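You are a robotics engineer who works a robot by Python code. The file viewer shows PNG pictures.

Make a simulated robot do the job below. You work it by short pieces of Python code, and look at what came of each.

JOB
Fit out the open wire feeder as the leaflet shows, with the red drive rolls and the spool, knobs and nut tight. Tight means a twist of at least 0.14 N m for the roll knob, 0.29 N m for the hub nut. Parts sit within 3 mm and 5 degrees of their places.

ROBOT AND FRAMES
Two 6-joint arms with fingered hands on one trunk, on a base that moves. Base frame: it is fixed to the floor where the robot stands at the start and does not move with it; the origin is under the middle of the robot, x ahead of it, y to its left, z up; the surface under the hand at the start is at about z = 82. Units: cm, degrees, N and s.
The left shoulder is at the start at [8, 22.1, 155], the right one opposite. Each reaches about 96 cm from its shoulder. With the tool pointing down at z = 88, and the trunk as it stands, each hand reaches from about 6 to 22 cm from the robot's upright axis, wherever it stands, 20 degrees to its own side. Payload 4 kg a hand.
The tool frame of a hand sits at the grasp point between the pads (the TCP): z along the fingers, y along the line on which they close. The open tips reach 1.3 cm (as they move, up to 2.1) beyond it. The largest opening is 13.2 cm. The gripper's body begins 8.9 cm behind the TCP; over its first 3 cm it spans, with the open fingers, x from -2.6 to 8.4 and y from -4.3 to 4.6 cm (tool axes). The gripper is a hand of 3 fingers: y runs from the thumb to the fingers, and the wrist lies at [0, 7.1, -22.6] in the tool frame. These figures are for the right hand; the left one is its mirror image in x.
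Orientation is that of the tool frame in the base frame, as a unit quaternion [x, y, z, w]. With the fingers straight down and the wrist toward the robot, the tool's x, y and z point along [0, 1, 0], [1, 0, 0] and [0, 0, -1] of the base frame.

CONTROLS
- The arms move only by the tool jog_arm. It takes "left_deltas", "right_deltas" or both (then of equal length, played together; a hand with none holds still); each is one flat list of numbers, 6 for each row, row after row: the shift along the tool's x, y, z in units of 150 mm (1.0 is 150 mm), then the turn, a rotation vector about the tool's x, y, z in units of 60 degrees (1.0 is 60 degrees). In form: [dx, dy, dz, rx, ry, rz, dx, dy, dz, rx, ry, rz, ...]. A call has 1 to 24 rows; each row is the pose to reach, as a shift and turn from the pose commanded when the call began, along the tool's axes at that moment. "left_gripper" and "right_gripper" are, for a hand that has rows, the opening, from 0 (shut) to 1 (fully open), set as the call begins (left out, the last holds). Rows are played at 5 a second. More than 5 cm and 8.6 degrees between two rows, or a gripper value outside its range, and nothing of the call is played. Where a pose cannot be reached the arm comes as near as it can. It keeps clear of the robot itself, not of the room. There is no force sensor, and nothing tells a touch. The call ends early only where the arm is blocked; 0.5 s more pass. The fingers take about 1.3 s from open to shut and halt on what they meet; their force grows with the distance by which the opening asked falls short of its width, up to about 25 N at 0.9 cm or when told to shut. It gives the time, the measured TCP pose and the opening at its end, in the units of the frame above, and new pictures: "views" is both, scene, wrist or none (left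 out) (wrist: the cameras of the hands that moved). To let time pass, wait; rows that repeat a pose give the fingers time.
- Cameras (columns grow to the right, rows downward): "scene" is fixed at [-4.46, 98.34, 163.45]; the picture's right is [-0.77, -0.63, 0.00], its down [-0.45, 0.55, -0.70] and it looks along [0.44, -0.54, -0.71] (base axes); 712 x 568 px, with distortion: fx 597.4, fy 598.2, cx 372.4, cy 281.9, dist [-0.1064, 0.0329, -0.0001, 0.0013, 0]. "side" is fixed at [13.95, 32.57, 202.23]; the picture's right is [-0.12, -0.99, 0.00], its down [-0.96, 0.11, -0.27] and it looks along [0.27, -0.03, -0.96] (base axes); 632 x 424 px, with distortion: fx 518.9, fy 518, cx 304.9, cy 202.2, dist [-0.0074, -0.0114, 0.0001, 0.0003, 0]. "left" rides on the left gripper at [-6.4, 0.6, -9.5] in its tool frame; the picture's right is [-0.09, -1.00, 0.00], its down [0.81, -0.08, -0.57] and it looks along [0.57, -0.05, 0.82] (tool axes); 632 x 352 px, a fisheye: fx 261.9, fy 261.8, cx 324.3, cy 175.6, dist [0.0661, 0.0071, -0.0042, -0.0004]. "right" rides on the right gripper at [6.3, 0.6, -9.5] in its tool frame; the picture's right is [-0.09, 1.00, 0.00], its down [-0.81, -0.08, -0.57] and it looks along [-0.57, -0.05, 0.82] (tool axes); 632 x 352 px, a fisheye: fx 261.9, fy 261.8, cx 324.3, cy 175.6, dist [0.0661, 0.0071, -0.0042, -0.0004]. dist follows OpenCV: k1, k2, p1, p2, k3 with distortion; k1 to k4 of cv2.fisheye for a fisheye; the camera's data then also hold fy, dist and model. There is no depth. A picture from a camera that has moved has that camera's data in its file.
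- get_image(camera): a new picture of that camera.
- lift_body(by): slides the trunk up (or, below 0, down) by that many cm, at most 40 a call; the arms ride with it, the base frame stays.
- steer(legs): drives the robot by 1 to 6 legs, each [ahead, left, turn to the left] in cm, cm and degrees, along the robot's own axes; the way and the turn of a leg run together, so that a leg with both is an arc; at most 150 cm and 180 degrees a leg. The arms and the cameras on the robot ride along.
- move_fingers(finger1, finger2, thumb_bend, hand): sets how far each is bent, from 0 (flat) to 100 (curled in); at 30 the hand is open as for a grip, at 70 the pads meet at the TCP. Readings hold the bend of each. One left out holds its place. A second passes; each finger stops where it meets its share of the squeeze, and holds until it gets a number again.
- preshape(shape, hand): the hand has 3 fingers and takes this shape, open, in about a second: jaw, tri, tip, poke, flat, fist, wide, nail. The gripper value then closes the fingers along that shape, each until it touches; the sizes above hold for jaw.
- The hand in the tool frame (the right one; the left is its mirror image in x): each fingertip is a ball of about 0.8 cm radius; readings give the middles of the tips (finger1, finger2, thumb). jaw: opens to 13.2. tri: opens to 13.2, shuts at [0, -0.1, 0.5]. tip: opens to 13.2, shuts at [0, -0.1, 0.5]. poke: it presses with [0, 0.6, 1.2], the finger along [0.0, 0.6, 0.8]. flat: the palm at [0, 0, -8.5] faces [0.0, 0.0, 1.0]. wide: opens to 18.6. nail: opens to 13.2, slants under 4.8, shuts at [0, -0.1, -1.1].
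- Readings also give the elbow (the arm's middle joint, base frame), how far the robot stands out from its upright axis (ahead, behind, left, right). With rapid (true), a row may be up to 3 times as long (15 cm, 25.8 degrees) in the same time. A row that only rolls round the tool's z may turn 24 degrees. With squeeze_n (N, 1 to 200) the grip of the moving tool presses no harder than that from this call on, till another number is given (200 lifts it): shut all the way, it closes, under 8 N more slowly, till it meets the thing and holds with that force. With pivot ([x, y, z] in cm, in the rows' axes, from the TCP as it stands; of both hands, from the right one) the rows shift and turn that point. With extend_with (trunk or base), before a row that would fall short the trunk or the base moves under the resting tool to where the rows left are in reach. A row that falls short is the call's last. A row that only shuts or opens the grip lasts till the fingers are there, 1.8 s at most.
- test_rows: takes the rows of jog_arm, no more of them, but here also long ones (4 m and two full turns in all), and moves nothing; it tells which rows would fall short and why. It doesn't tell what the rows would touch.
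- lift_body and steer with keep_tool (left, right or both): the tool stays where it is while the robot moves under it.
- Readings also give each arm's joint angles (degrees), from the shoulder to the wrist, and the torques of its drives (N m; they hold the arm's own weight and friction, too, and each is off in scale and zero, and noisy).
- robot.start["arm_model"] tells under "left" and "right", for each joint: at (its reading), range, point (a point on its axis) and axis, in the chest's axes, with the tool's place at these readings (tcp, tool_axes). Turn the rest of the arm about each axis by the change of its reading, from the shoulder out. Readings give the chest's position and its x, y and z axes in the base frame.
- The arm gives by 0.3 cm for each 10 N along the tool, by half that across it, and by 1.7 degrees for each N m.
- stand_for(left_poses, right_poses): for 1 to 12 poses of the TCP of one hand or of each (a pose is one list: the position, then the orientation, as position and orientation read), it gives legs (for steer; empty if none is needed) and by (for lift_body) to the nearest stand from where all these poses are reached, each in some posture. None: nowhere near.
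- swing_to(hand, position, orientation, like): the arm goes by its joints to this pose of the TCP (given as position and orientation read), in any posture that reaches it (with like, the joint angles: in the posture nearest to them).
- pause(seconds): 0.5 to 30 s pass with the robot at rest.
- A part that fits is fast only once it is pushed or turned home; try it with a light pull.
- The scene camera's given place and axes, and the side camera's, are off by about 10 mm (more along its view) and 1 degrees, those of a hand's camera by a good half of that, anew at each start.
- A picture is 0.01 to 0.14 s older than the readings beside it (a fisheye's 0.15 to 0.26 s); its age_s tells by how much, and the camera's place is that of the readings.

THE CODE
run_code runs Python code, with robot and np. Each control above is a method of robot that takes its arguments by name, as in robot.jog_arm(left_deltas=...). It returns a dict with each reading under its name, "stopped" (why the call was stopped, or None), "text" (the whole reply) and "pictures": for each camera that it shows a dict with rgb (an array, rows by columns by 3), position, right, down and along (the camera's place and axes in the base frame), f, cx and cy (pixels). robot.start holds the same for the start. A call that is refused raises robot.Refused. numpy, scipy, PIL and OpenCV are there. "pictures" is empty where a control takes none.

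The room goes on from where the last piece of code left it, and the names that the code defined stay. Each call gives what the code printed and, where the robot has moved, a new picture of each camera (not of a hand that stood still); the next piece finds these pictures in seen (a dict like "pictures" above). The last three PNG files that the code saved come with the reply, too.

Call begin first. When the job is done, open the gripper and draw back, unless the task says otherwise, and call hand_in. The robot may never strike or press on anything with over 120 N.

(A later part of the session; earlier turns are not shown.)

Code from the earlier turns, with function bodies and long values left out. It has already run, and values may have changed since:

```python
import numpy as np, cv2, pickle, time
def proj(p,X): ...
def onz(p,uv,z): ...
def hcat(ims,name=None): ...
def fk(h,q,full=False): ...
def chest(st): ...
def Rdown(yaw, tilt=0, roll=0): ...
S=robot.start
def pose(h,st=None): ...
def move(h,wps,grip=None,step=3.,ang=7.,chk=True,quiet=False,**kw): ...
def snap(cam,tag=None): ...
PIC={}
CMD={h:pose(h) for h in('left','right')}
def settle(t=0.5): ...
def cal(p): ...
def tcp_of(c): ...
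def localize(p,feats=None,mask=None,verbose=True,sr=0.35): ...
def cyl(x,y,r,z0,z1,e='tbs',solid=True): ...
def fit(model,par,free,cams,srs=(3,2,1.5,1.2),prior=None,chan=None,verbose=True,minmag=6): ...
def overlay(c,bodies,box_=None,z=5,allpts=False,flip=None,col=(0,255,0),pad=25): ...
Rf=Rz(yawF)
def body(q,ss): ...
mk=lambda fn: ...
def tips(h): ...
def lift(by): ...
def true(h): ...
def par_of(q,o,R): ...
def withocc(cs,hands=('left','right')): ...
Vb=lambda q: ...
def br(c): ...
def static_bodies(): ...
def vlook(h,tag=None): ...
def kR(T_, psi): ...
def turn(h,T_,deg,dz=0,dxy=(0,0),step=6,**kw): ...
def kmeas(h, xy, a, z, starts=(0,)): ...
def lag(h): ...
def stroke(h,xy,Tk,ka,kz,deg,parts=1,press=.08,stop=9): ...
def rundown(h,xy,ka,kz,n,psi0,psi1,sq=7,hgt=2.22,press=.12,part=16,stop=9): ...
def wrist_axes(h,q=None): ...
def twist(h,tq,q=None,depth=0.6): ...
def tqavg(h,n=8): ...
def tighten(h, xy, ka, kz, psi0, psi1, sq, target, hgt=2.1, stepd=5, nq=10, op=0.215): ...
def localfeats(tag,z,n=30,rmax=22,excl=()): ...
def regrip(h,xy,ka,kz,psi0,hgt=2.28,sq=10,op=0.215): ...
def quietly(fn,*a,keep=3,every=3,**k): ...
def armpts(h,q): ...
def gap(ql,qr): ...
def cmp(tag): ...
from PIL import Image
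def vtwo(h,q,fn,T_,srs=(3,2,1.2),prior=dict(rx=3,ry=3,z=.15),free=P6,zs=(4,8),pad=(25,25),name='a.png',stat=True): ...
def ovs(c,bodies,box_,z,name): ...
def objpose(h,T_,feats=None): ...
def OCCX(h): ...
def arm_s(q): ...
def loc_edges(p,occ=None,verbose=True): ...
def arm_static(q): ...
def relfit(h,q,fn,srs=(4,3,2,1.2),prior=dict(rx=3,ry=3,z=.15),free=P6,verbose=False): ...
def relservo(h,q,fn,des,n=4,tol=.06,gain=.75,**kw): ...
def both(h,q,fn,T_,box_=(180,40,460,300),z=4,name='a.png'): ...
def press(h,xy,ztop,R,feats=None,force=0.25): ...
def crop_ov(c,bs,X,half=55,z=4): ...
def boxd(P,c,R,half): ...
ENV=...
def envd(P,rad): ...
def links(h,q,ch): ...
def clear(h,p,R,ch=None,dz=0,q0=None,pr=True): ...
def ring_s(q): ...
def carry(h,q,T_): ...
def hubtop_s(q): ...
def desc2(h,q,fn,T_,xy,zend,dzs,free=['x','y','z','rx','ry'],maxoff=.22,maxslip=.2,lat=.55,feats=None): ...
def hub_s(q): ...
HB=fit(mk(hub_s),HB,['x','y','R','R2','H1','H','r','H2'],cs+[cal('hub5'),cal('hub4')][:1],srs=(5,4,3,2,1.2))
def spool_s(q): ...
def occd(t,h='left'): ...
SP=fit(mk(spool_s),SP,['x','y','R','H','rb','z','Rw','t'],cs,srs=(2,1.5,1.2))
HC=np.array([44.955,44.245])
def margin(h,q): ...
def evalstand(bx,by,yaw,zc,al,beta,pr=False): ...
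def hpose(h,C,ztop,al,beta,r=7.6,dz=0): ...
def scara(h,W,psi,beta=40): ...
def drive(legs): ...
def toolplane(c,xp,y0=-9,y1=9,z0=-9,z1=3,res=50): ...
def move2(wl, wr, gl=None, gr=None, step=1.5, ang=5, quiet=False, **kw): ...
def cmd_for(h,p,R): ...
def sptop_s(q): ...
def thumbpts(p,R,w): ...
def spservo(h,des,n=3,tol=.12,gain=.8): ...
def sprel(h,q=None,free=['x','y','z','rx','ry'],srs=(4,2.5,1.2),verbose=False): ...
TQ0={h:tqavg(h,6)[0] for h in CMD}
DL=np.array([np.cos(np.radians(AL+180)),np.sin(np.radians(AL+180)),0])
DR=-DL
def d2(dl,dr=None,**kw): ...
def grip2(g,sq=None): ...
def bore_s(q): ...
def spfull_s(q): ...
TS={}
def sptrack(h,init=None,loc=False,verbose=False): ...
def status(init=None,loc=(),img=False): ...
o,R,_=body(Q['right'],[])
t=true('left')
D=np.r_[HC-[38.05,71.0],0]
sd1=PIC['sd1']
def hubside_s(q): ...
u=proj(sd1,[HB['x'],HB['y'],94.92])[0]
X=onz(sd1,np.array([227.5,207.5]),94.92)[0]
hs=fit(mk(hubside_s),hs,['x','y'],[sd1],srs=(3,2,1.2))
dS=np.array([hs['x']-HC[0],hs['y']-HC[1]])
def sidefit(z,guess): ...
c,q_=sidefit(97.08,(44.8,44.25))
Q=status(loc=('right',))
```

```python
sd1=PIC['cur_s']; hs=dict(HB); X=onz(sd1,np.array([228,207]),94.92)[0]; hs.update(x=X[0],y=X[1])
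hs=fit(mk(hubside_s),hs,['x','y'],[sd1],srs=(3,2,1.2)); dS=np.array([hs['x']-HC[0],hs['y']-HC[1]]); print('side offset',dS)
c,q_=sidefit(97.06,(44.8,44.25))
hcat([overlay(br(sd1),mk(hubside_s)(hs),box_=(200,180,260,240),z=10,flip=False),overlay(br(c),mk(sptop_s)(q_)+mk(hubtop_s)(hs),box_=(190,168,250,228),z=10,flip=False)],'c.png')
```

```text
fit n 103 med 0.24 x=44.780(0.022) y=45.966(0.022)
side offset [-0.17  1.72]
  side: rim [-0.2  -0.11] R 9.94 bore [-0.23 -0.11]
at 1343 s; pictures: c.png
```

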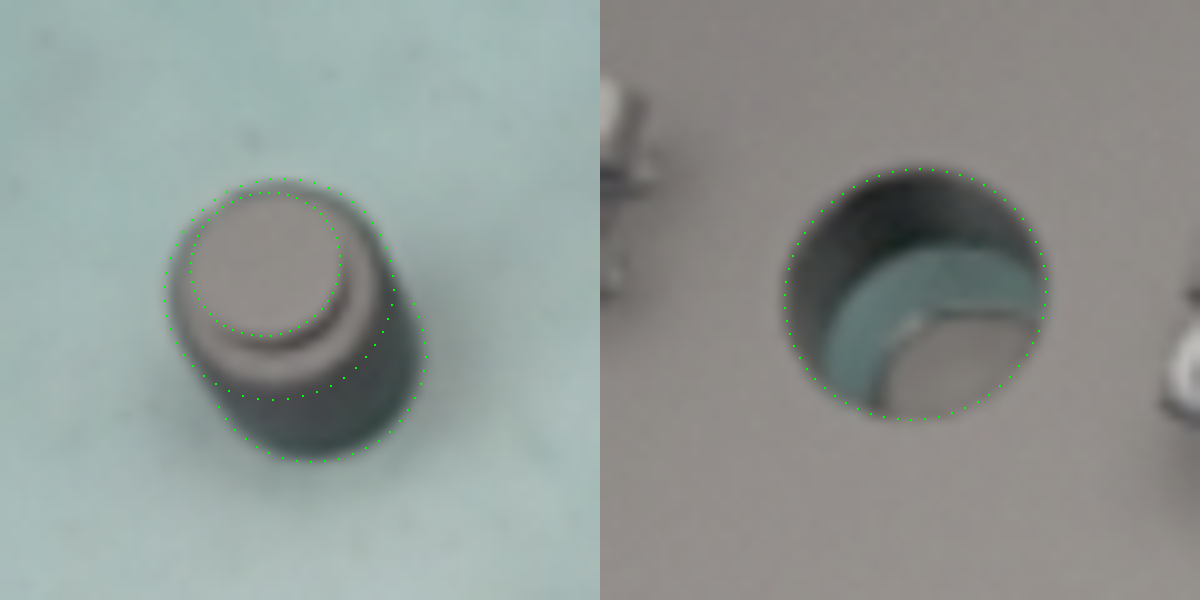

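```python
def sidefit(z,guess):
    c=snap('side','sd'); q=dict(SP,x=guess[0]+dS[0],y=guess[1]+dS[1],z=z,rx=0,ry=0,R=9.94)
    q=fit(mk(sptop_s),q,['x','y'],[c],srs=(3,2,1.2),verbose=False); return np.array([q['x'],q['y']])-dS
def spmeas(img=False):
    Q={};V={}
    for h,nm in(('left','a.png'),('right','b.png')):
        V[h],Q[h],cc=sptrack(h,None,h=='right')
        if img: hcat([overlay(br(cc[0]),mk(spfull_s)(Q[h]),box_=(100,0,560,352),z=2.5 if False else 3,flip=False)],nm)
    P={h:np.array([Q[h][k] for k in 'xyz']) for h in Q}; z=(P['left'][2]+P['right'][2])/2; s=sidefit(z,P['right'][:2])
    e=(.25*P['left'][:2]+.4*P['right'][:2]+.35*s)-HC; tl=np.mean([[Q[h]['rx'],Q[h]['ry']] for h in Q],0)
    print('z %.2f'%z,'err',e,'| L',P['left'][:2]-HC,'R',P['right'][:2]-HC,'S',s-HC,'tilt',tl.round(1),'relz %.2f %.2f'%(V['left'][2],V['right'][2]),'thumb',[S[h+'_fingertips'][2][1] for h in Q],'elb',[round(S[h+'_joint torques'][3]-TQ0[h][3],1) for h in Q])
    return z,e,tl
z,e,tl=spmeas()
for dz in(1.2,1.0,.6,.35):
    d2(np.r_[-e*.75,-dz],step=.4); settle(); z,e,tl=spmeas()
```

```text
z 97.05 err [-0.19 -0.05] | L [-0.26 -0.03] R [-0.14  0.  ] S [-0.2  -0.11] tilt [0.1 0.5] relz -0.46 -0.50 thumb [-1.68, -2.09] elb [np.float64(3.8), np.float64(4.2)]
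z 95.90 err [-0.02 -0.08] | L [ 0.06 -0.09] R [-0.04 -0.05] S [-0.05 -0.1 ] tilt [-0.4  0.7] relz -0.49 -0.47 thumb [-1.77, -2.09] elb [np.float64(3.8), np.float64(4.1)]
z 94.84 err [-0.01 -0.01] | L [ 0.04 -0.12] R [-0.02  0.05] S [-0.02 -0.01] tilt [-0.4  0.5] relz -0.52 -0.48 thumb [-1.79, -2.09] elb [np.float64(4.0), np.float64(4.2)]
z 94.26 err [-0.06 -0.01] | L [-0.07 -0.08] R [-0.03  0.04] S [-0.09 -0.02] tilt [-0.2  0.4] relz -0.52 -0.49 thumb [-1.79, -2.09] elb [np.float64(4.5), np.float64(3.9)]
z 93.87 err [-0.03  0.03] | L [ 0.05 -0.03] R [-0.04  0.09] S [-0.07  0.02] tilt [-0.1  0.6] relz -0.51 -0.48 thumb [-1.79, -2.09] elb [np.float64(4.2), np.float64(3.7)]
at 1348 s; pictures: scene, right, left, side
```

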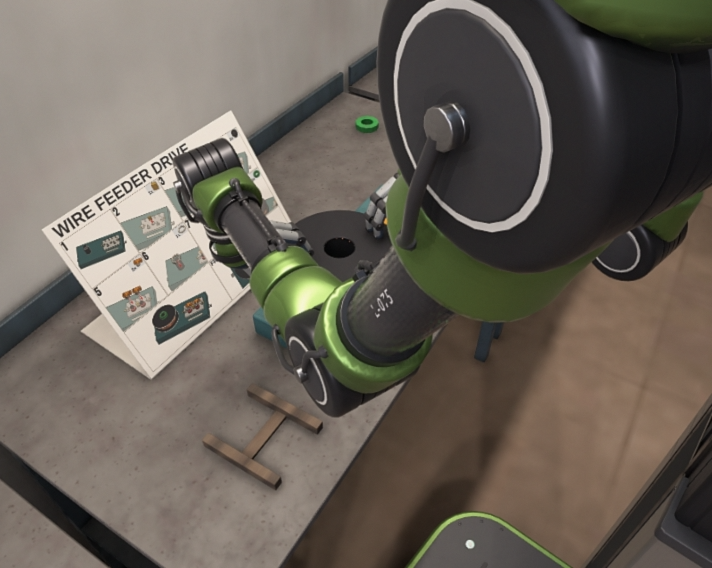

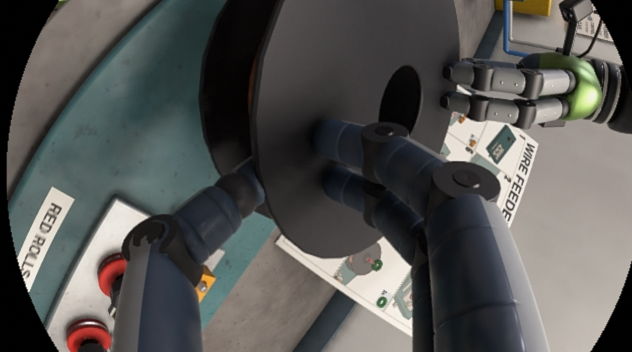

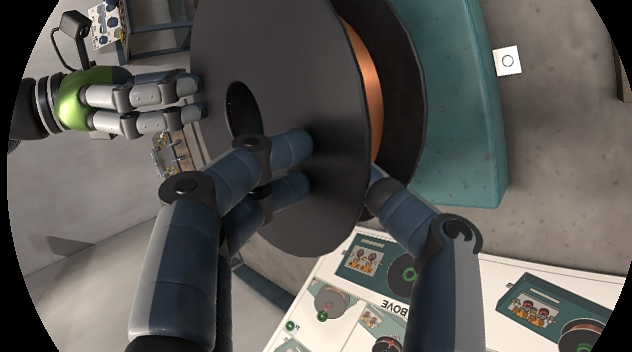

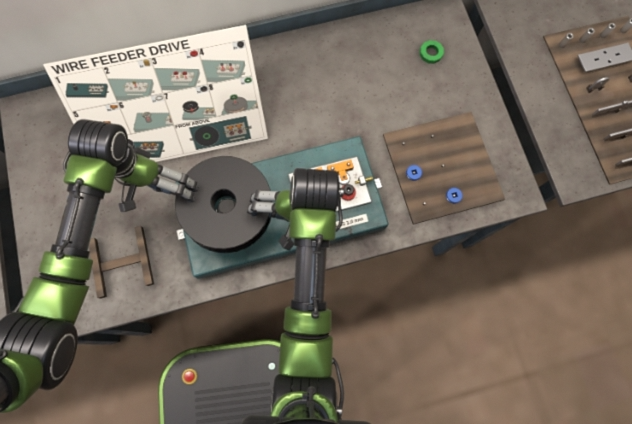

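```python
for dz in [.3]*5+[.5]*8+[.25]*6:
    zp=z; dz=min(dz,max(z-87.85,.22)); d2(np.r_[-e*.5,-dz],step=.3); settle(); z,e,tl=spmeas()
    load=sum(S[h+'_joint torques'][3]-TQ0[h][3] for h in CMD)
    if load<2.5: print('weight is off',load); break
spmeas(True)
```

```text
z 93.60 err [0.08 0.03] | L [ 0.16 -0.04] R [0.09 0.09] S [0.01 0.01] tilt [-0.2  0.4] relz -0.52 -0.52 thumb [-1.8, -2.09] elb [np.float64(4.0), np.float64(4.1)]
z 93.29 err [-0.03  0.06] | L [-0.05 -0.03] R [-0.02  0.13] S [-0.04  0.05] tilt [-0.2  0.5] relz -0.52 -0.47 thumb [-1.73, -2.09] elb [np.float64(4.3), np.float64(3.7)]
z 92.93 err [ 0.01 -0.01] | L [ 0.07 -0.08] R [-0.02  0.04] S [-0.01 -0.01] tilt [-0.4  0.6] relz -0.52 -0.46 thumb [-1.73, -2.09] elb [np.float64(4.3), np.float64(4.1)]
z 92.73 err [-0.04  0.02] | L [-0.05 -0.02] R [-0.03  0.08] S [-0.06 -0.02] tilt [0.1 0.5] relz -0.52 -0.47 thumb [-1.73, -2.09] elb [np.float64(4.6), np.float64(3.2)]
z 92.39 err [-0.03 -0.  ] | L [-0.03 -0.09] R [-0.01  0.06] S [-0.05 -0.02] tilt [-0.   0.6] relz -0.52 -0.49 thumb [-1.73, -2.09] elb [np.float64(3.4), np.float64(3.5)]
z 91.96 err [-0.06  0.01] | L [-0.07 -0.03] R [-0.03  0.07] S [-0.08 -0.01] tilt [-0.   0.5] relz -0.53 -0.48 thumb [-1.73, -2.09] elb [np.float64(4.6), np.float64(4.0)]
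z 91.35 err [-0.02  0.  ] | L [-0.07 -0.04] R [0.02 0.04] S [-0.02 -0.01] tilt [-0.2  0.4] relz -0.52 -0.50 thumb [-1.73, -2.09] elb [np.float64(4.6), np.float64(3.5)]
z 90.86 err [ 0.04 -0.03] | L [ 0.06 -0.12] R [0.04 0.02] S [ 0.02 -0.04] tilt [0.1 0.6] relz -0.53 -0.50 thumb [-1.73, -2.09] elb [np.float64(4.5), np.float64(3.5)]
z 90.36 err [0.01 0.02] | L [ 0.   -0.04] R [0.03 0.08] S [-0.02  0.01] tilt [-0.3  0.4] relz -0.53 -0.51 thumb [-1.73, -2.09] elb [np.float64(4.0), np.float64(3.8)]
z 89.81 err [ 0.03 -0.02] | L [ 0.05 -0.16] R [0.04 0.05] S [ 0.01 -0.  ] tilt [-0.3  0.6] relz -0.53 -0.51 thumb [-1.73, -2.09] elb [np.float64(4.2), np.float64(3.6)]
z 89.32 err [-0.03  0.03] | L [ 0.05 -0.01] R [-0.03  0.06] S [-0.1   0.02] tilt [-0.5  0.5] relz -0.52 -0.53 thumb [-1.7, -2.09] elb [np.float64(3.9), np.float64(4.1)]
z 88.85 err [0.05 0.04] | L [0.04 0.01] R [0.09 0.09] S [0.01 0.  ] tilt [0.  0.4] relz -0.51 -0.55 thumb [-1.7, -2.09] elb [np.float64(3.8), np.float64(4.2)]
z 88.34 err [0.07 0.01] | L [ 0.09 -0.1 ] R [0.12 0.09] S [0.01 0.01] tilt [0.1 0.3] relz -0.51 -0.55 thumb [-1.7, -2.09] elb [np.float64(3.8), np.float64(3.6)]
z 88.21 err [ 0.03 -0.03] | L [ 0.08 -0.24] R [0.04 0.09] S [-0.03 -0.02] tilt [0.3 0.2] relz -0.51 -0.51 thumb [-1.7, -2.09] elb [np.float64(3.7), np.float64(3.5)]
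z 88.11 err [ 0.05 -0.01] | L [ 0.08 -0.15] R [0.09 0.08] S [-0.02 -0.  ] tilt [0.1 0.2] relz -0.50 -0.49 thumb [-1.7, -1.91] elb [np.float64(3.4), np.float64(2.7)]
z 88.01 err [0.02 0.02] | L [ 0.03 -0.03] R [0.02 0.04] S [0.   0.03] tilt [-0.1  0. ] relz -0.45 -0.50 thumb [-1.7, -1.77] elb [np.float64(0.5), np.float64(-0.9)]
weight is off -0.3916666666666675
z 88.00 err [0.03 0.02] | L [ 0.03 -0.04] R [0.06 0.06] S [0.   0.03] tilt [-0. -0.] relz -0.45 -0.53 thumb [-1.7, -1.77] elb [np.float64(0.5), np.float64(-0.9)]
at 1370 s; pictures: scene, right, left, side, a.png, b.png
```

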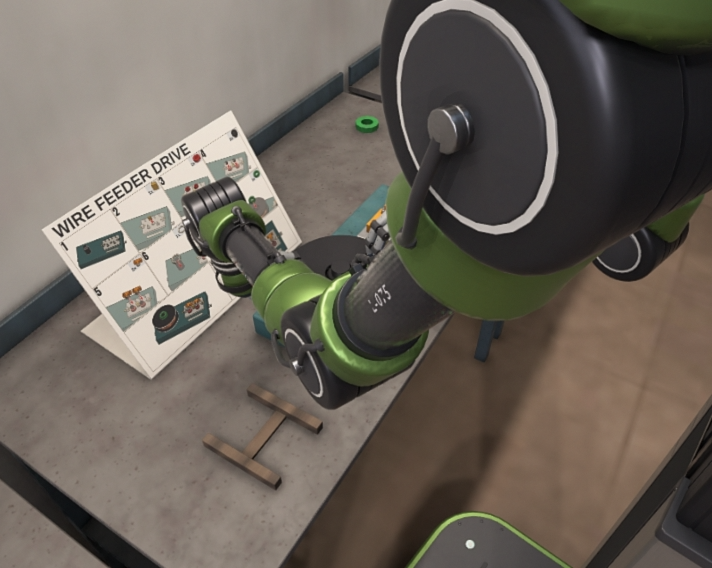

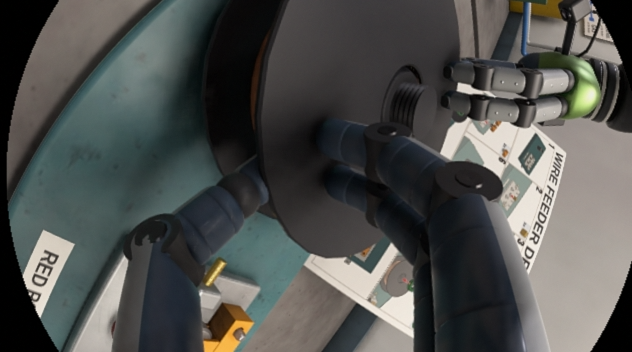

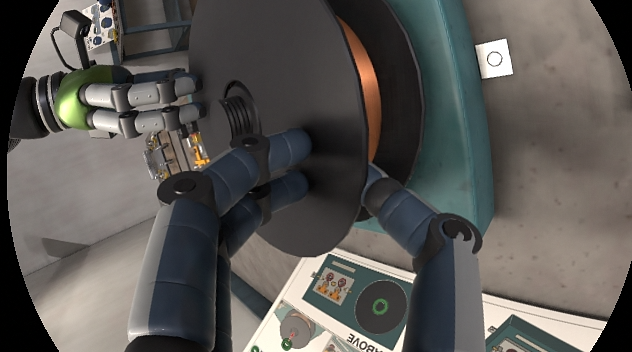

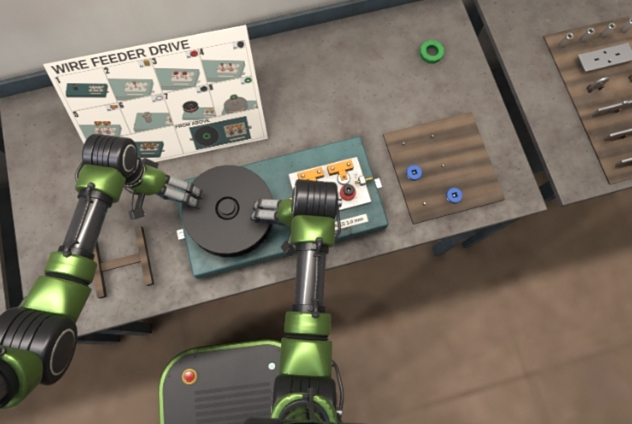

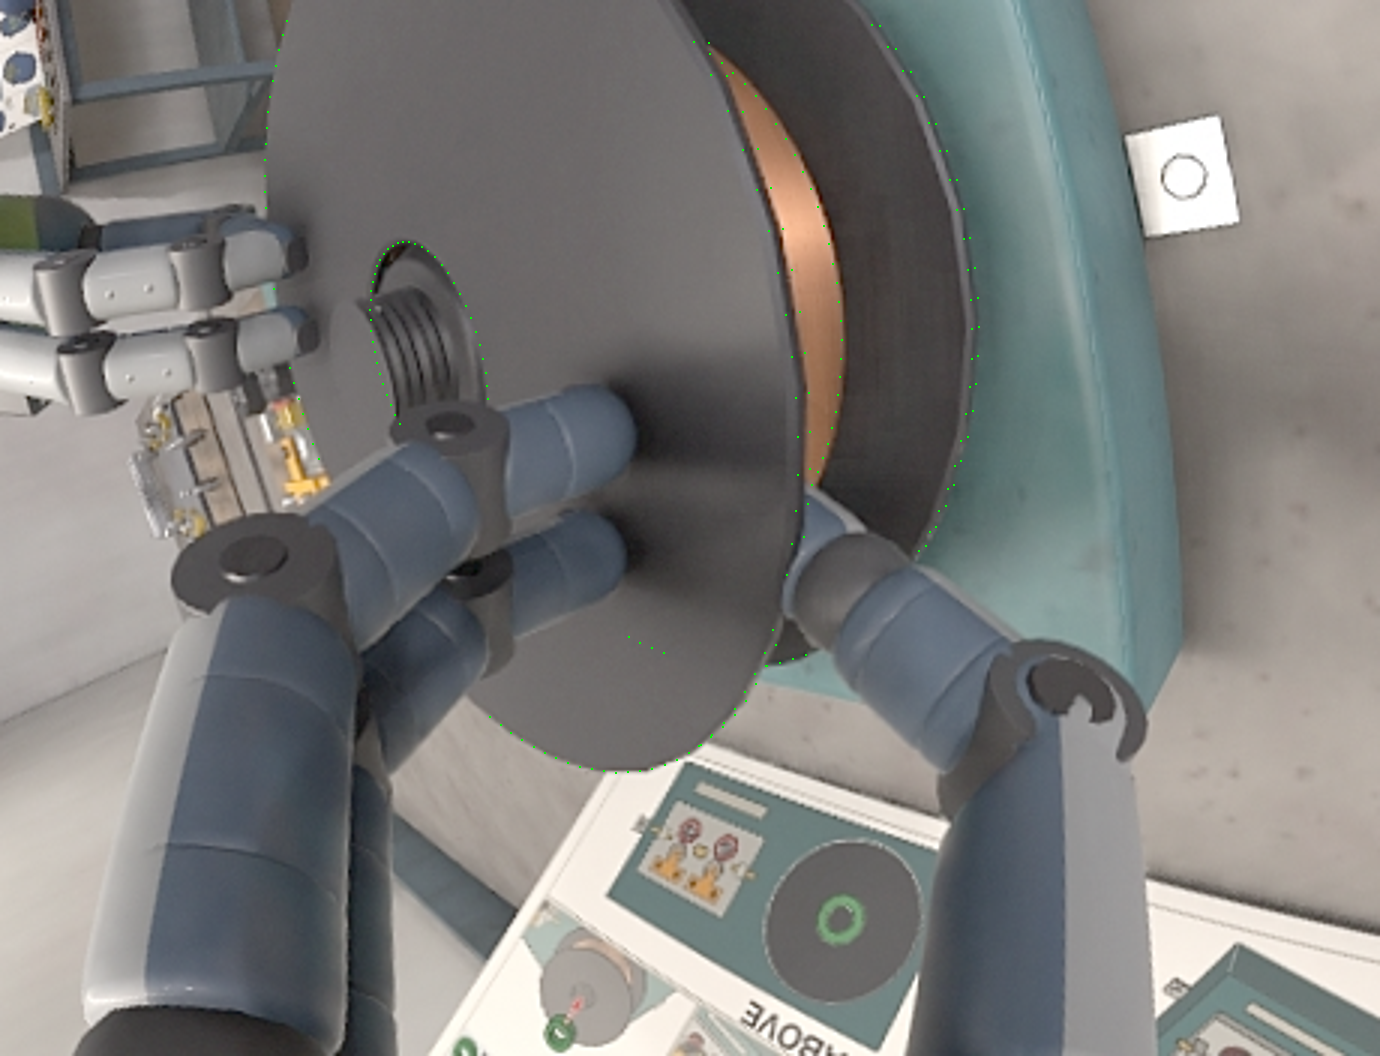

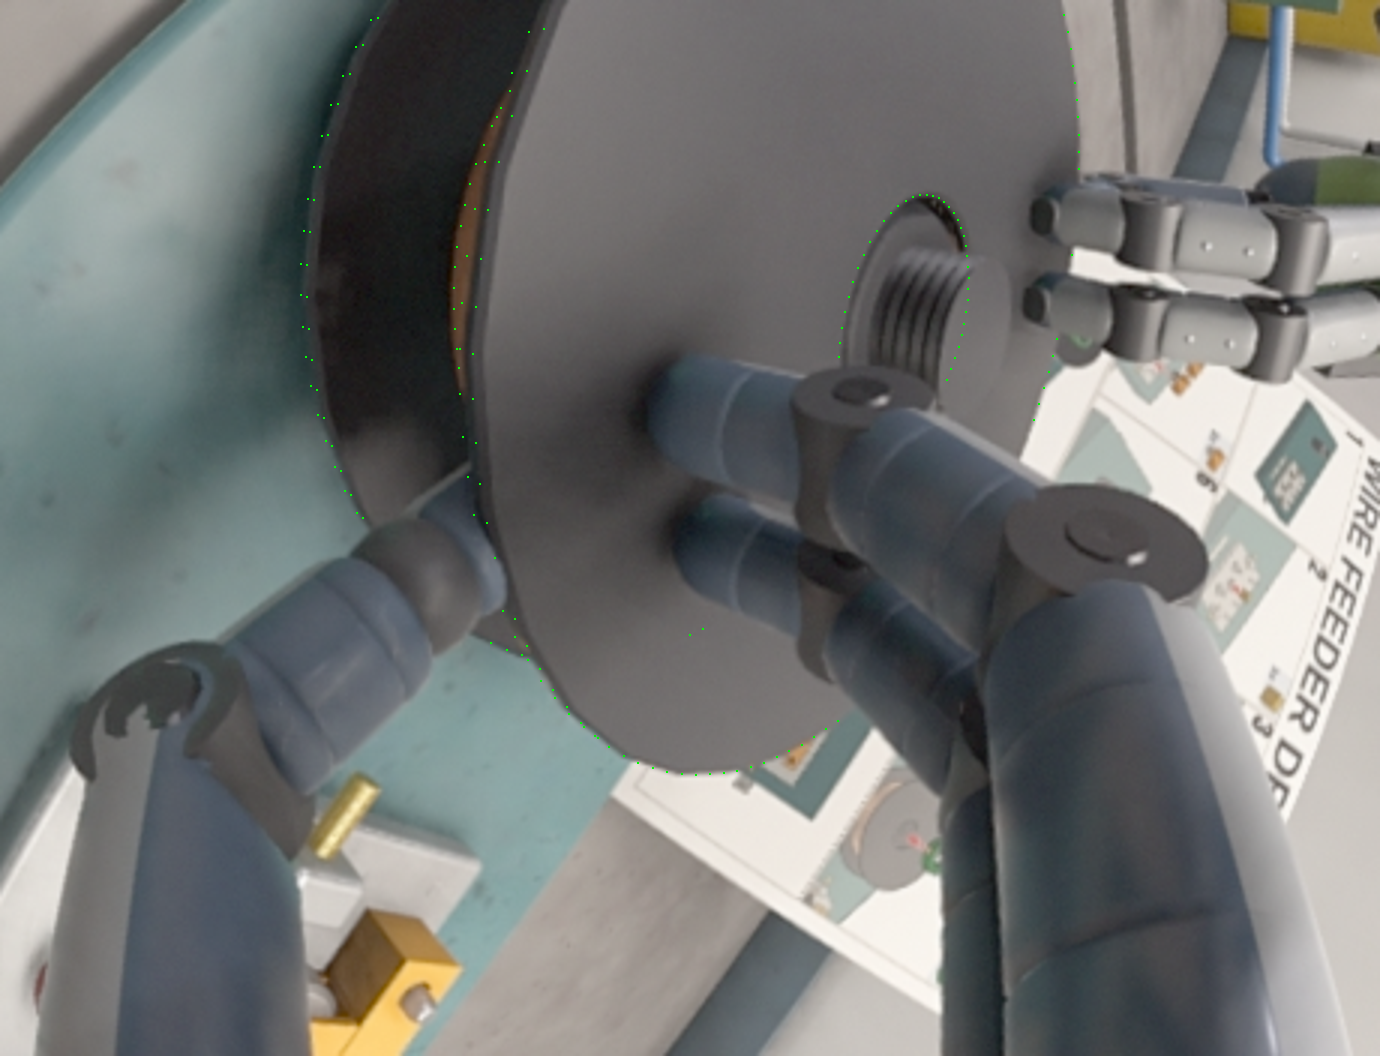

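```python
grip2(0.25); settle(1.0); tips('left'); tips('right'); status()
d2(-DL*3.0,-DR*3.0,step=.6); settle()
for h in CMD:
    t=pose(h); th=t[0]+t[1]@np.array(S[h+'_fingertips'][2]); print(h,'thumb r',np.linalg.norm(th[:2]-HC),th[2])
```

```text
left jaw w 3.28 bend [60.0, 60.0, 60.0] tips [[-1.18, 2.5, 0.51], [1.25, 2.39, 0.52], [-0.08, -2.67, 0.36]]
right jaw w 3.26 bend [60.0, 60.0, 60.0] tips [[1.21, 2.4, 0.57], [-1.2, 2.48, 0.48], [0.04, -2.49, 0.37]]
  left rel [ 7.74  0.14 -0.29] spool [45.02 44.   87.99] tilt -1.1 -0.3 w 3.28 thumb -2.67 dtq [0.  3.8 0.3 0.1 0.2 0. ] sag 0.61
  right rel [ 7.79 -0.04 -0.33] spool [45.09 44.26 87.94] tilt 0.5 -0.6 w 3.26 thumb -2.49 dtq [-0.1  0.2 -0.   0.2 -0.3 -0.1] sag -0.36
left thumb r 12.303784963538769 91.58330006143429
right thumb r 12.079568605193783 91.68452339289463
at 1375 s; pictures: scene, right, left, side
```

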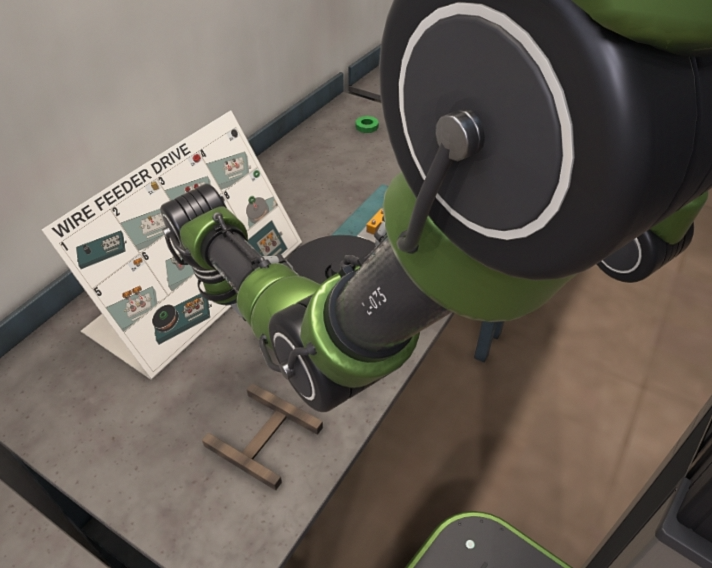

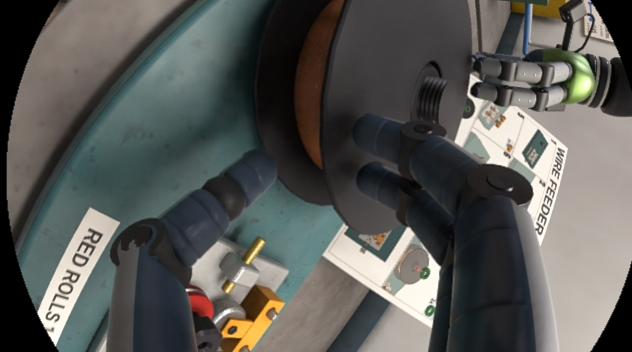

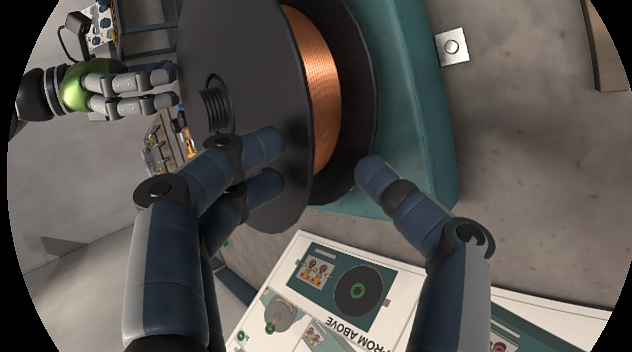

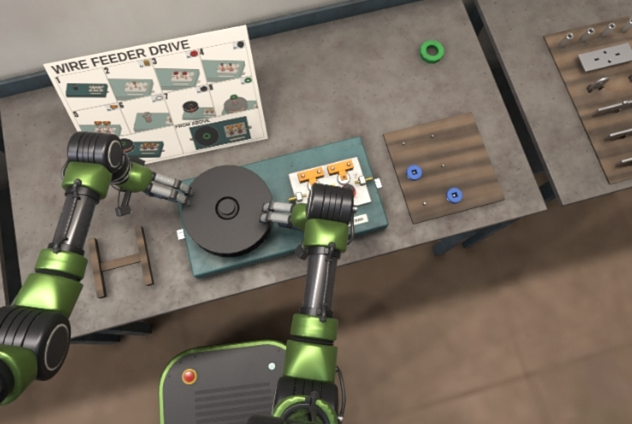

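```python
d2(np.array([0,0,10.]),step=2); settle()
cs=[]
for h in CMD:
    p=snap(h,'sp_done_'+h); p['cmd']=CMD[h]; cs.append(localize(p) if h=='right' else cal('sp_done_'+h))
cc=withocc(cs); SPH=dict(SP,x=HC[0],y=HC[1],z=88.0,rx=0,ry=0)
SPH=fit(mk(sptop_s),SPH,['x','y','z','rx','ry'],cc[1:],srs=(3,2,1.2))
hcat([overlay(br(cc[1]),mk(sptop_s)(SPH)+mk(hubtop_s)(HB),z=4,flip=False)],'a.png')
ENV['spool']=(np.array([HC[0],HC[1],90.8]),Rf,np.array([10,10,2.8])); ENV['stand']=(np.array([38,71,83]),Rf,np.array([8,7,1]))
def posej(h,q,ch=None):
    ch=ch or chest(S); p,R=fk(h,np.array(q,float)); return ch[0]+ch[1]@p,ch[1]@R
def clearj(h,q,ch):
    P,rad=links(h,np.array(q,float),ch); p,R=posej(h,q,ch); P=np.vstack([P,p]); rad=np.r_[rad,5]; d=envd(P,rad); k=min(d,key=d.get); print(h,q,'tcp',p.round(),'elbow',P[9].round(),k,round(d[k],1))
chN=(np.array([5,5,130.]),np.eye(3))
for q_ in([5,10,0,135,0,-80,-110],[10,5,0,135,0,-70,-110]): clearj('left',q_,chN); clearj('left',q_,chest(S))
for psi in(135,145,155): clear('right',[84.2,-11.1,83.8],Rdown(psi,0,0),ch=chN)
clear('right',[76,-12,94],Rdown(145,0,0),ch=chN); clear('right',[66,-13,97],Rdown(140,0,0),ch=chN)
print(S['left_joint angles'],S['right_joint angles'])
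```

```text
loc n 35 med 0.09 corr [-0.09  0.06  0.04 -0.02  0.02  0.04]
fit n 115 med 0.26 x=45.088(0.039) y=44.458(0.039) z=87.844(0.043) rx=0.031(0.163) ry=0.014(0.194)
left [5, 10, 0, 135, 0, -80, -110] tcp [ 64.  23. 108.] elbow [23. 28. 94.] spool 5.7
left [5, 10, 0, 135, 0, -80, -110] tcp [ 54.  73. 133.] elbow [ 12.  78. 119.] leaf 28.1
left [10, 5, 0, 135, 0, -70, -110] tcp [ 65.  28. 107.] elbow [19. 28. 93.] spool 6.7
left [10, 5, 0, 135, 0, -70, -110] tcp [ 54.  78. 132.] elbow [  9.  78. 118.] leaf 26.8
right [ 84.2 -11.1  83.8] [135.   0.   0.] 0 [-9, 59, 24, -36, -62, -114] elbow [ 46. -12. 114.] min table 7.2
right [ 84.2 -11.1  83.8] [145.   0.   0.] 0 [-9, 54, 33, -31, -61, -128] elbow [ 45. -12. 111.] min table 7.2
right [ 84.2 -11.1  83.8] [155.   0.   0.] 0 [-8, 51, 39, -24, -58, -140] elbow [ 44. -13. 110.] min table 7.2
right [ 76 -12  94] [145.   0.   0.] 0 [-9, 39, 79, -27, -88, -142] elbow [ 39. -13. 103.] min table 14.5
right [ 66 -13  97] [140.   0.   0.] 0 [-10, 29, 104, -30, -103, -145] elbow [ 33. -13.  99.] min table 10.7
[-14.0, 21.7, 0.0, 79.9, 5.3, -101.8, -95.0] [14.7, -1.4, 0.0, 109.9, 5.3, -108.0, -82.8]
at 1377 s; pictures: scene, right, left, side, a.png
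```

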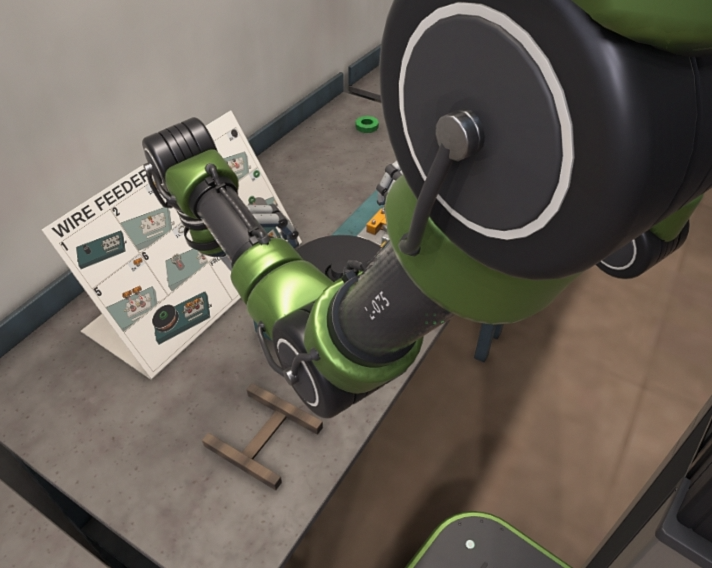

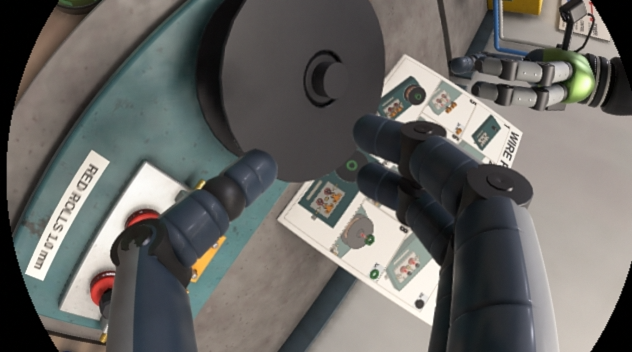

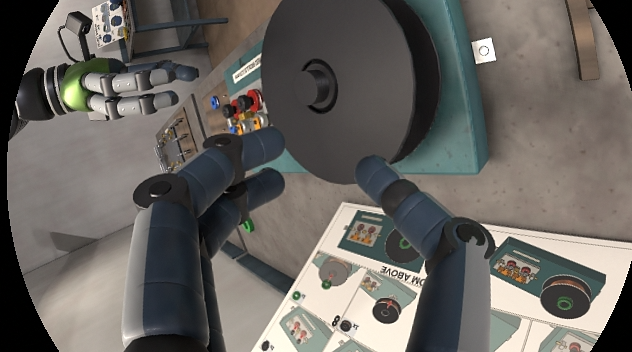

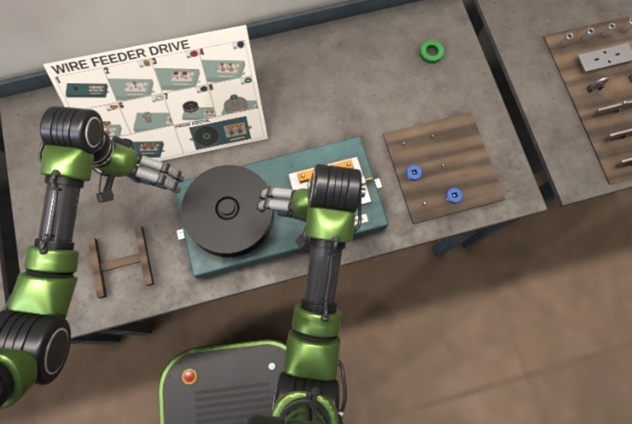

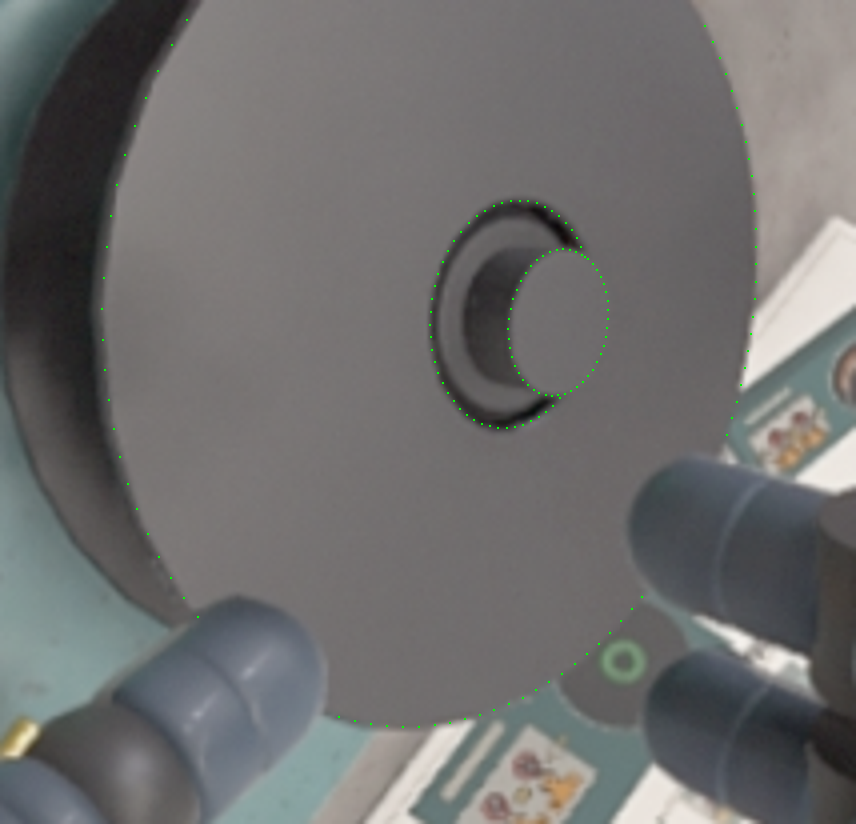

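```python
qp=[25,0,0,140,0,-65,-110]
clearj('left',qp,chN); clearj('left',qp,chest(S))
def movej(h,q1,n=None,**kw):
    q0=np.array(S[h+'_joint angles']); q1=np.array(q1,float); n=n or int(np.ceil(np.abs(q1-q0).max()/6)); ch=chest(S)
    for i in range(1,n+1):
        q_=q0+(q1-q0)*i/n; P,rad=links(h,q_,ch); p,R=posej(h,q_,ch); d=envd(np.vstack([P,p]),np.r_[rad,4])
        if min(d.values())<2: raise RuntimeError('env %s'%d)
    return move(h,[posej(h,q0+(q1-q0)*i/n) for i in range(1,n+1)],**kw)
movej('left',qp)
qr=[-5,15,0,118,-10,-100,-125]
clearj('right',qr,chest(S)); clearj('right',qr,(np.array([5,5,155.]),np.eye(3))); clearj('right',qr,(np.array([5,5,142.]),np.eye(3)))
movej('right',qr,grip=0.7); print(S['stands out'])
```

```text
left [25, 0, 0, 140, 0, -65, -110] tcp [ 60.  40. 108.] elbow [16. 29. 93.] hub 8.5
left [25, 0, 0, 140, 0, -65, -110] tcp [ 50.  90. 133.] elbow [  5.  79. 118.] leaf 32.3
left t1381.9 p [ 49.36  90.61 133.37] ypr [-108.73    5.02   65.75] w 3.28 | meas-cmd [-0.24  0.63  0.54] [-0.04  0.   -0.04] q [26.4, 0.3, 0.0, 141.3, 1.6, -66.4, -110.9]
right [-5, 15, 0, 118, -10, -100, -125] tcp [ 50.  41. 119.] elbow [ 15.  34. 120.] hub 18.9
right [-5, 15, 0, 118, -10, -100, -125] tcp [ 61.  -9. 119.] elbow [ 26. -16. 120.] parts 29.4
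right [-5, 15, 0, 118, -10, -100, -125] tcp [ 61.  -9. 106.] elbow [ 26. -16. 107.] table 18.7
right t1386.2 p [ 50.3   41.06 118.49] ypr [135.75 -12.22 -22.6 ] w 9.03 | meas-cmd [ 0.04  0.03 -0.21] [-0.01  0.09  0.04] q [-5.0, 14.3, 0.0, 119.3, -10.0, -100.3, -124.9]
[61.9, 29.0, 43.8, 29.8]
at 1386 s; pictures: scene, right, left, side
```

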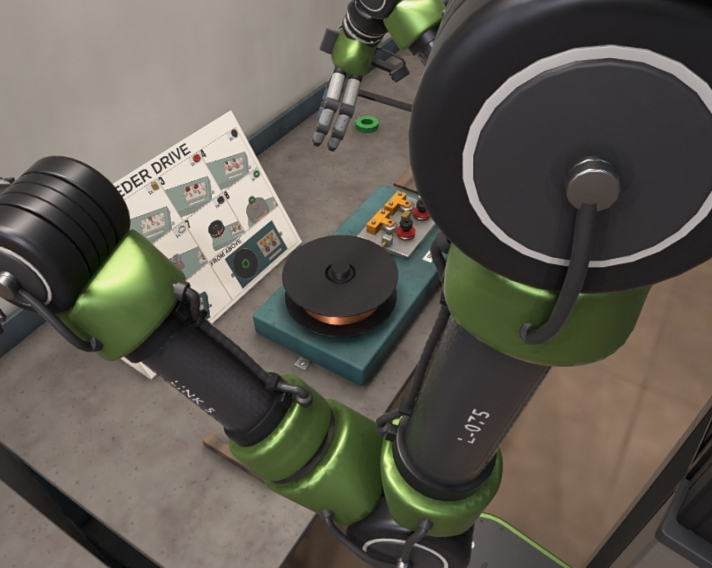

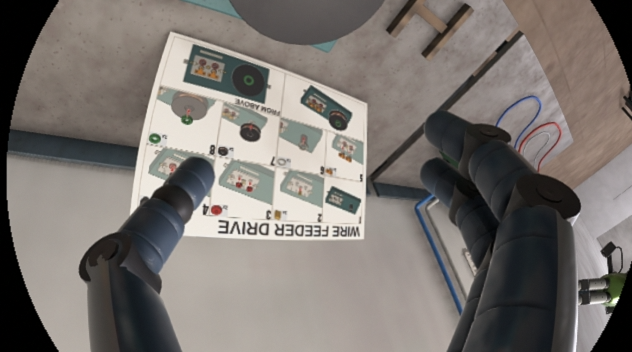

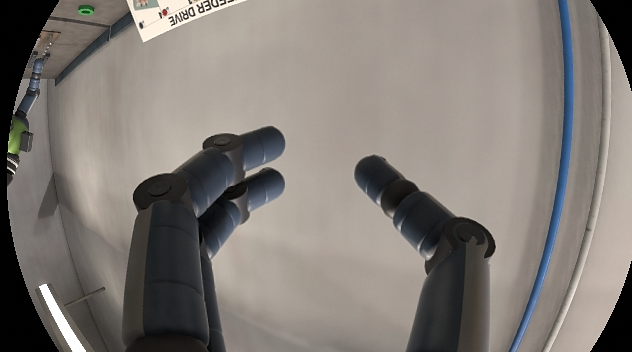

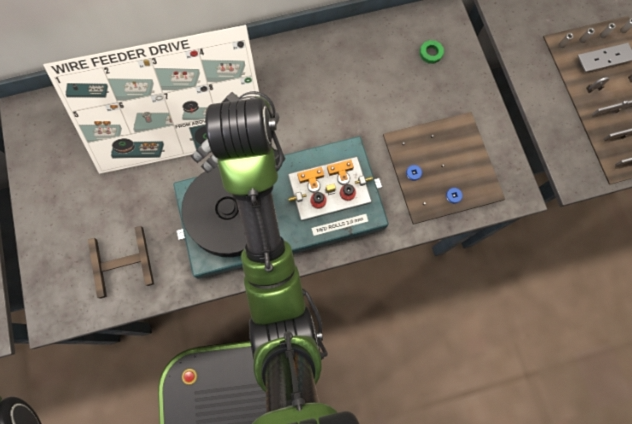

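```python
drive([[0,-50,0],[10.5,0,0]])
snap('right','nut0')
lift(-13)
move('right',[([72,-12,104],Rdown(142,-5,-12))]); settle(); snap('right','nut1')
ch=chest(S); ch=(ch[0]+[0,0,-12],ch[1]); clearj('left',S['left_joint angles'],ch); clearj('right',S['right_joint angles'],ch)
c=cal('nut1'); print(proj(c,[84.2,-11.1,83.6]))
```

```text
None
t: 1391.6
left_position: [59.69, 38.46, 133.39]
left_orientation: [0.822, -0.166, 0.542, 0.057]
left_gripper_width: 3.28
left_shape: jaw
left_bend: [60.0, 60.0, 60.0]
left_fingertips: [[-1.18, 2.5, 0.51], [1.25, 2.39, 0.52], [-0.08, -2.67, 0.36]]
left_joint angles: [26.5, 0.2, 0.0, 141.4, 1.6, -66.3, -110.9]
left_joint torques: [2.47, 7.85, -3.06, 6.28, -0.11, 1.26, -0.15]
left_elbow: [15.84, 27.57, 117.41]
right_position: [59.71, -11.04, 118.46]
right_orientation: [-0.351, 0.91, 0.171, 0.141]
right_gripper_width: 9.03
right_shape: jaw
right_bend: [42.0, 42.0, 43.0]
right_fingertips: [[1.19, 5
left t1392.6 p [ 60.02  38.62 133.31] ypr [-109.72    5.01   65.93] w 3.28 | meas-cmd [0.1  0.77 0.48] [-0.11 -0.16 -0.03] q [26.5, 0.2, 0.0, 141.4, 1.6, -66.3, -110.9]
right t1392.6 p [ 59.76 -11.2  118.54] ypr [134.55 -12.23 -22.76] w 9.03 | meas-cmd [ 0.03 -0.09 -0.16] [ 0.11 -0.02 -0.19] q [-4.9, 14.2, 0.0, 119.2, -9.9, -100.3, -125.0]
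chest [  4.06   3.96 155.06] yaw -0.9797603063641902
None [4.01, 4.04, 142.13] [-67.3, 16.7]
left t1395.2 p [ 59.94  38.49 120.4 ] ypr [-109.62    4.95   65.94] w 3.28 | meas-cmd [0.02 0.64 0.57] [-0.18 -0.16  0.06] q [26.5, 0.2, 0.0, 141.3, 1.6, -66.3, -110.9]
right t1395.2 p [ 59.86 -11.11 105.56] ypr [134.65 -12.25 -22.66] w 9.03 | meas-cmd [ 0.13 -0.   -0.14] [ 0.06  0.07 -0.07] q [-4.9, 14.1, 0.0, 119.3, -9.9, -100.2, -125.0]
right t1396.9 p [ 72.01 -11.8  104.02] ypr [141.97  -5.17 -11.98] w 9.04 | meas-cmd [0.01 0.2  0.02] [ 0.09  0.15 -0.03] q [-7.2, 31.2, 0.0, 90.4, -16.7, -88.6, -135.5]
left [26.5, 0.2, 0.0, 141.4, 1.7, -66.3, -110.9] tcp [ 59.  38. 109.] elbow [15. 28. 93.] hub 9.1
right [-7.2, 31.2, 0.0, 90.4, -16.7, -88.6, -135.5] tcp [ 72. -12.  92.] elbow [ 34. -16. 100.] table 5.3
[[233.72 110.53]]
at 1397 s; pictures: scene, right, left, side
```

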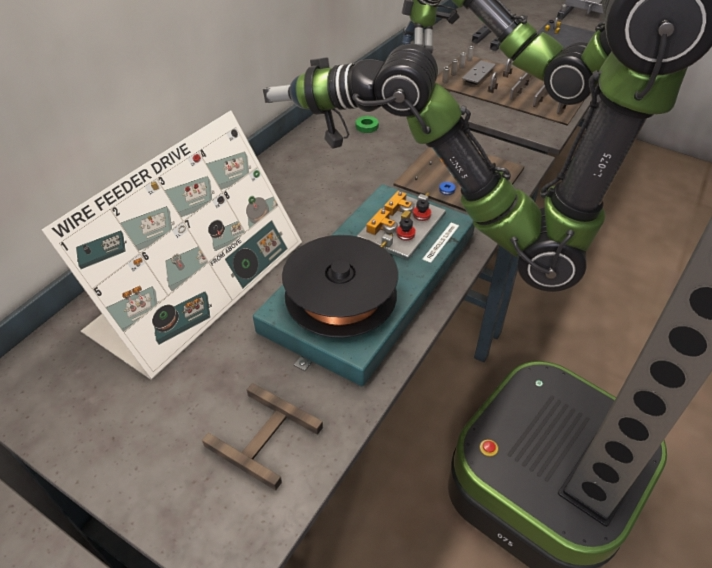

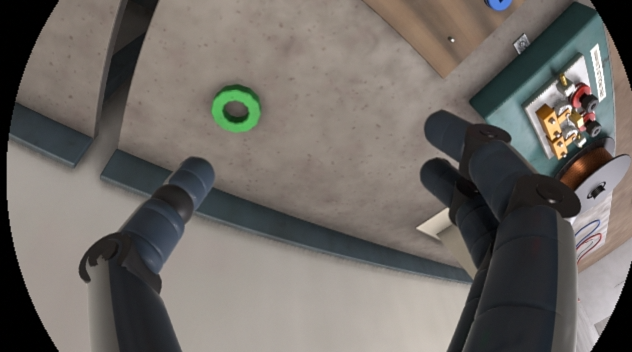

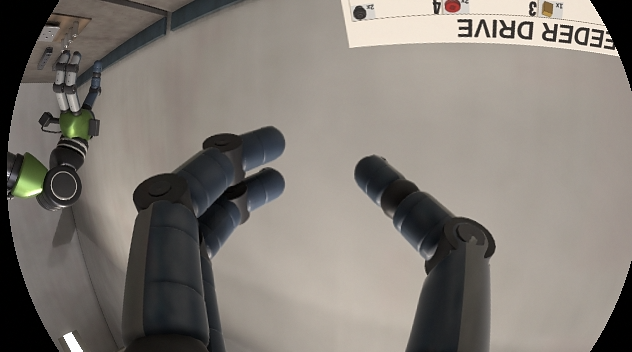

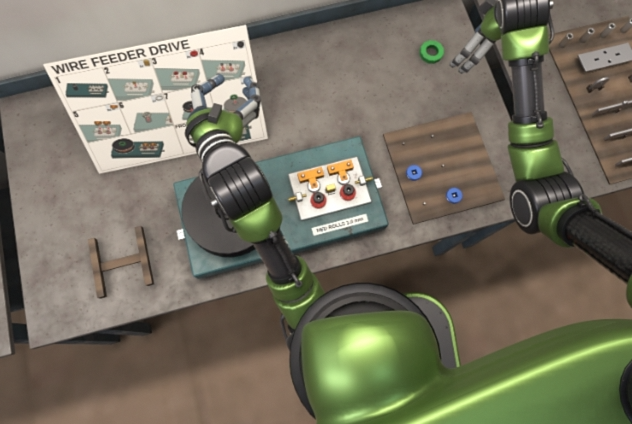

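```python
print('back edge',onz(c,np.array([[118,150],[240,183],[400,228]]),81.95))
lift(-12); snap('right','nut2')
RN=Rdown(146,0,0); print(clear('right',[84.3,-11,83.8],RN))
move('right',[([80,-11.3,91],Rdown(145,-2,-4))]); settle(); snap('right','nut3')
move('right',[([84.2,-11.1,88.5],RN)],step=2); settle(); snap('right','nut4')
ims=[]
for t,hf,zz in(('nut2',50,7),('nut4',70,5)):
    c=cal(t); u=proj(c,[84.2,-11,83.4])[0]; x0=int(u[0]-hf); y0=max(0,int(u[1]-hf)); print(t,x0,y0)
    ims.append(np.asarray(Image.fromarray(np.asarray(c['rgb'])[y0:y0+2*hf,x0:x0+2*hf]).resize((700,700),Image.BICUBIC)))
Image.fromarray(np.hstack(ims)).save('a.png')
```

```text
back edge [[102.6  -21.6   81.95]
 [ 96.03  -2.35  81.95]
 [ 86.41  33.03  81.95]]
None [4.17, 3.97, 130.14] [-55.3, 28.7]
left t1400.0 p [ 59.86  38.6  108.38] ypr [-109.62    4.95   65.94] w 3.28 | meas-cmd [-0.06  0.75  0.55] [-0.18 -0.16  0.06] q [26.6, 0.0, 0.0, 141.3, 1.7, -66.0, -111.0]
right t1400.0 p [ 71.99 -11.91  91.89] ypr [141.96  -5.02 -12.03] w 9.04 | meas-cmd [-0.01  0.09 -0.11] [ 0.04 -0.   -0.05] q [-7.2, 31.2, 0.0, 90.4, -16.7, -88.5, -135.5]
right [ 84.3 -11.   83.8] [146.   0.   0.] 0 unreachable
None
right t1401.2 p [ 80.26 -11.15  90.9 ] ypr [145.06  -2.29  -4.04] w 9.04 | meas-cmd [ 0.26  0.15 -0.1 ] [0.2  0.22 0.06] q [-9.5, 45.5, 0.0, 62.9, -23.0, -77.8, -136.3]
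right t1402.9 p [ 84.26 -11.01  88.4 ] ypr [145.95  -0.1   -0.05] w 9.04 | meas-cmd [ 0.06  0.09 -0.1 ] [ 0.1   0.05 -0.05] q [-10.6, 56.0, 0.0, 38.2, -29.1, -65.8, -131.0]
nut2 166 131
nut4 247 50
at 1403 s; pictures: scene, right, left, side, a.png
```

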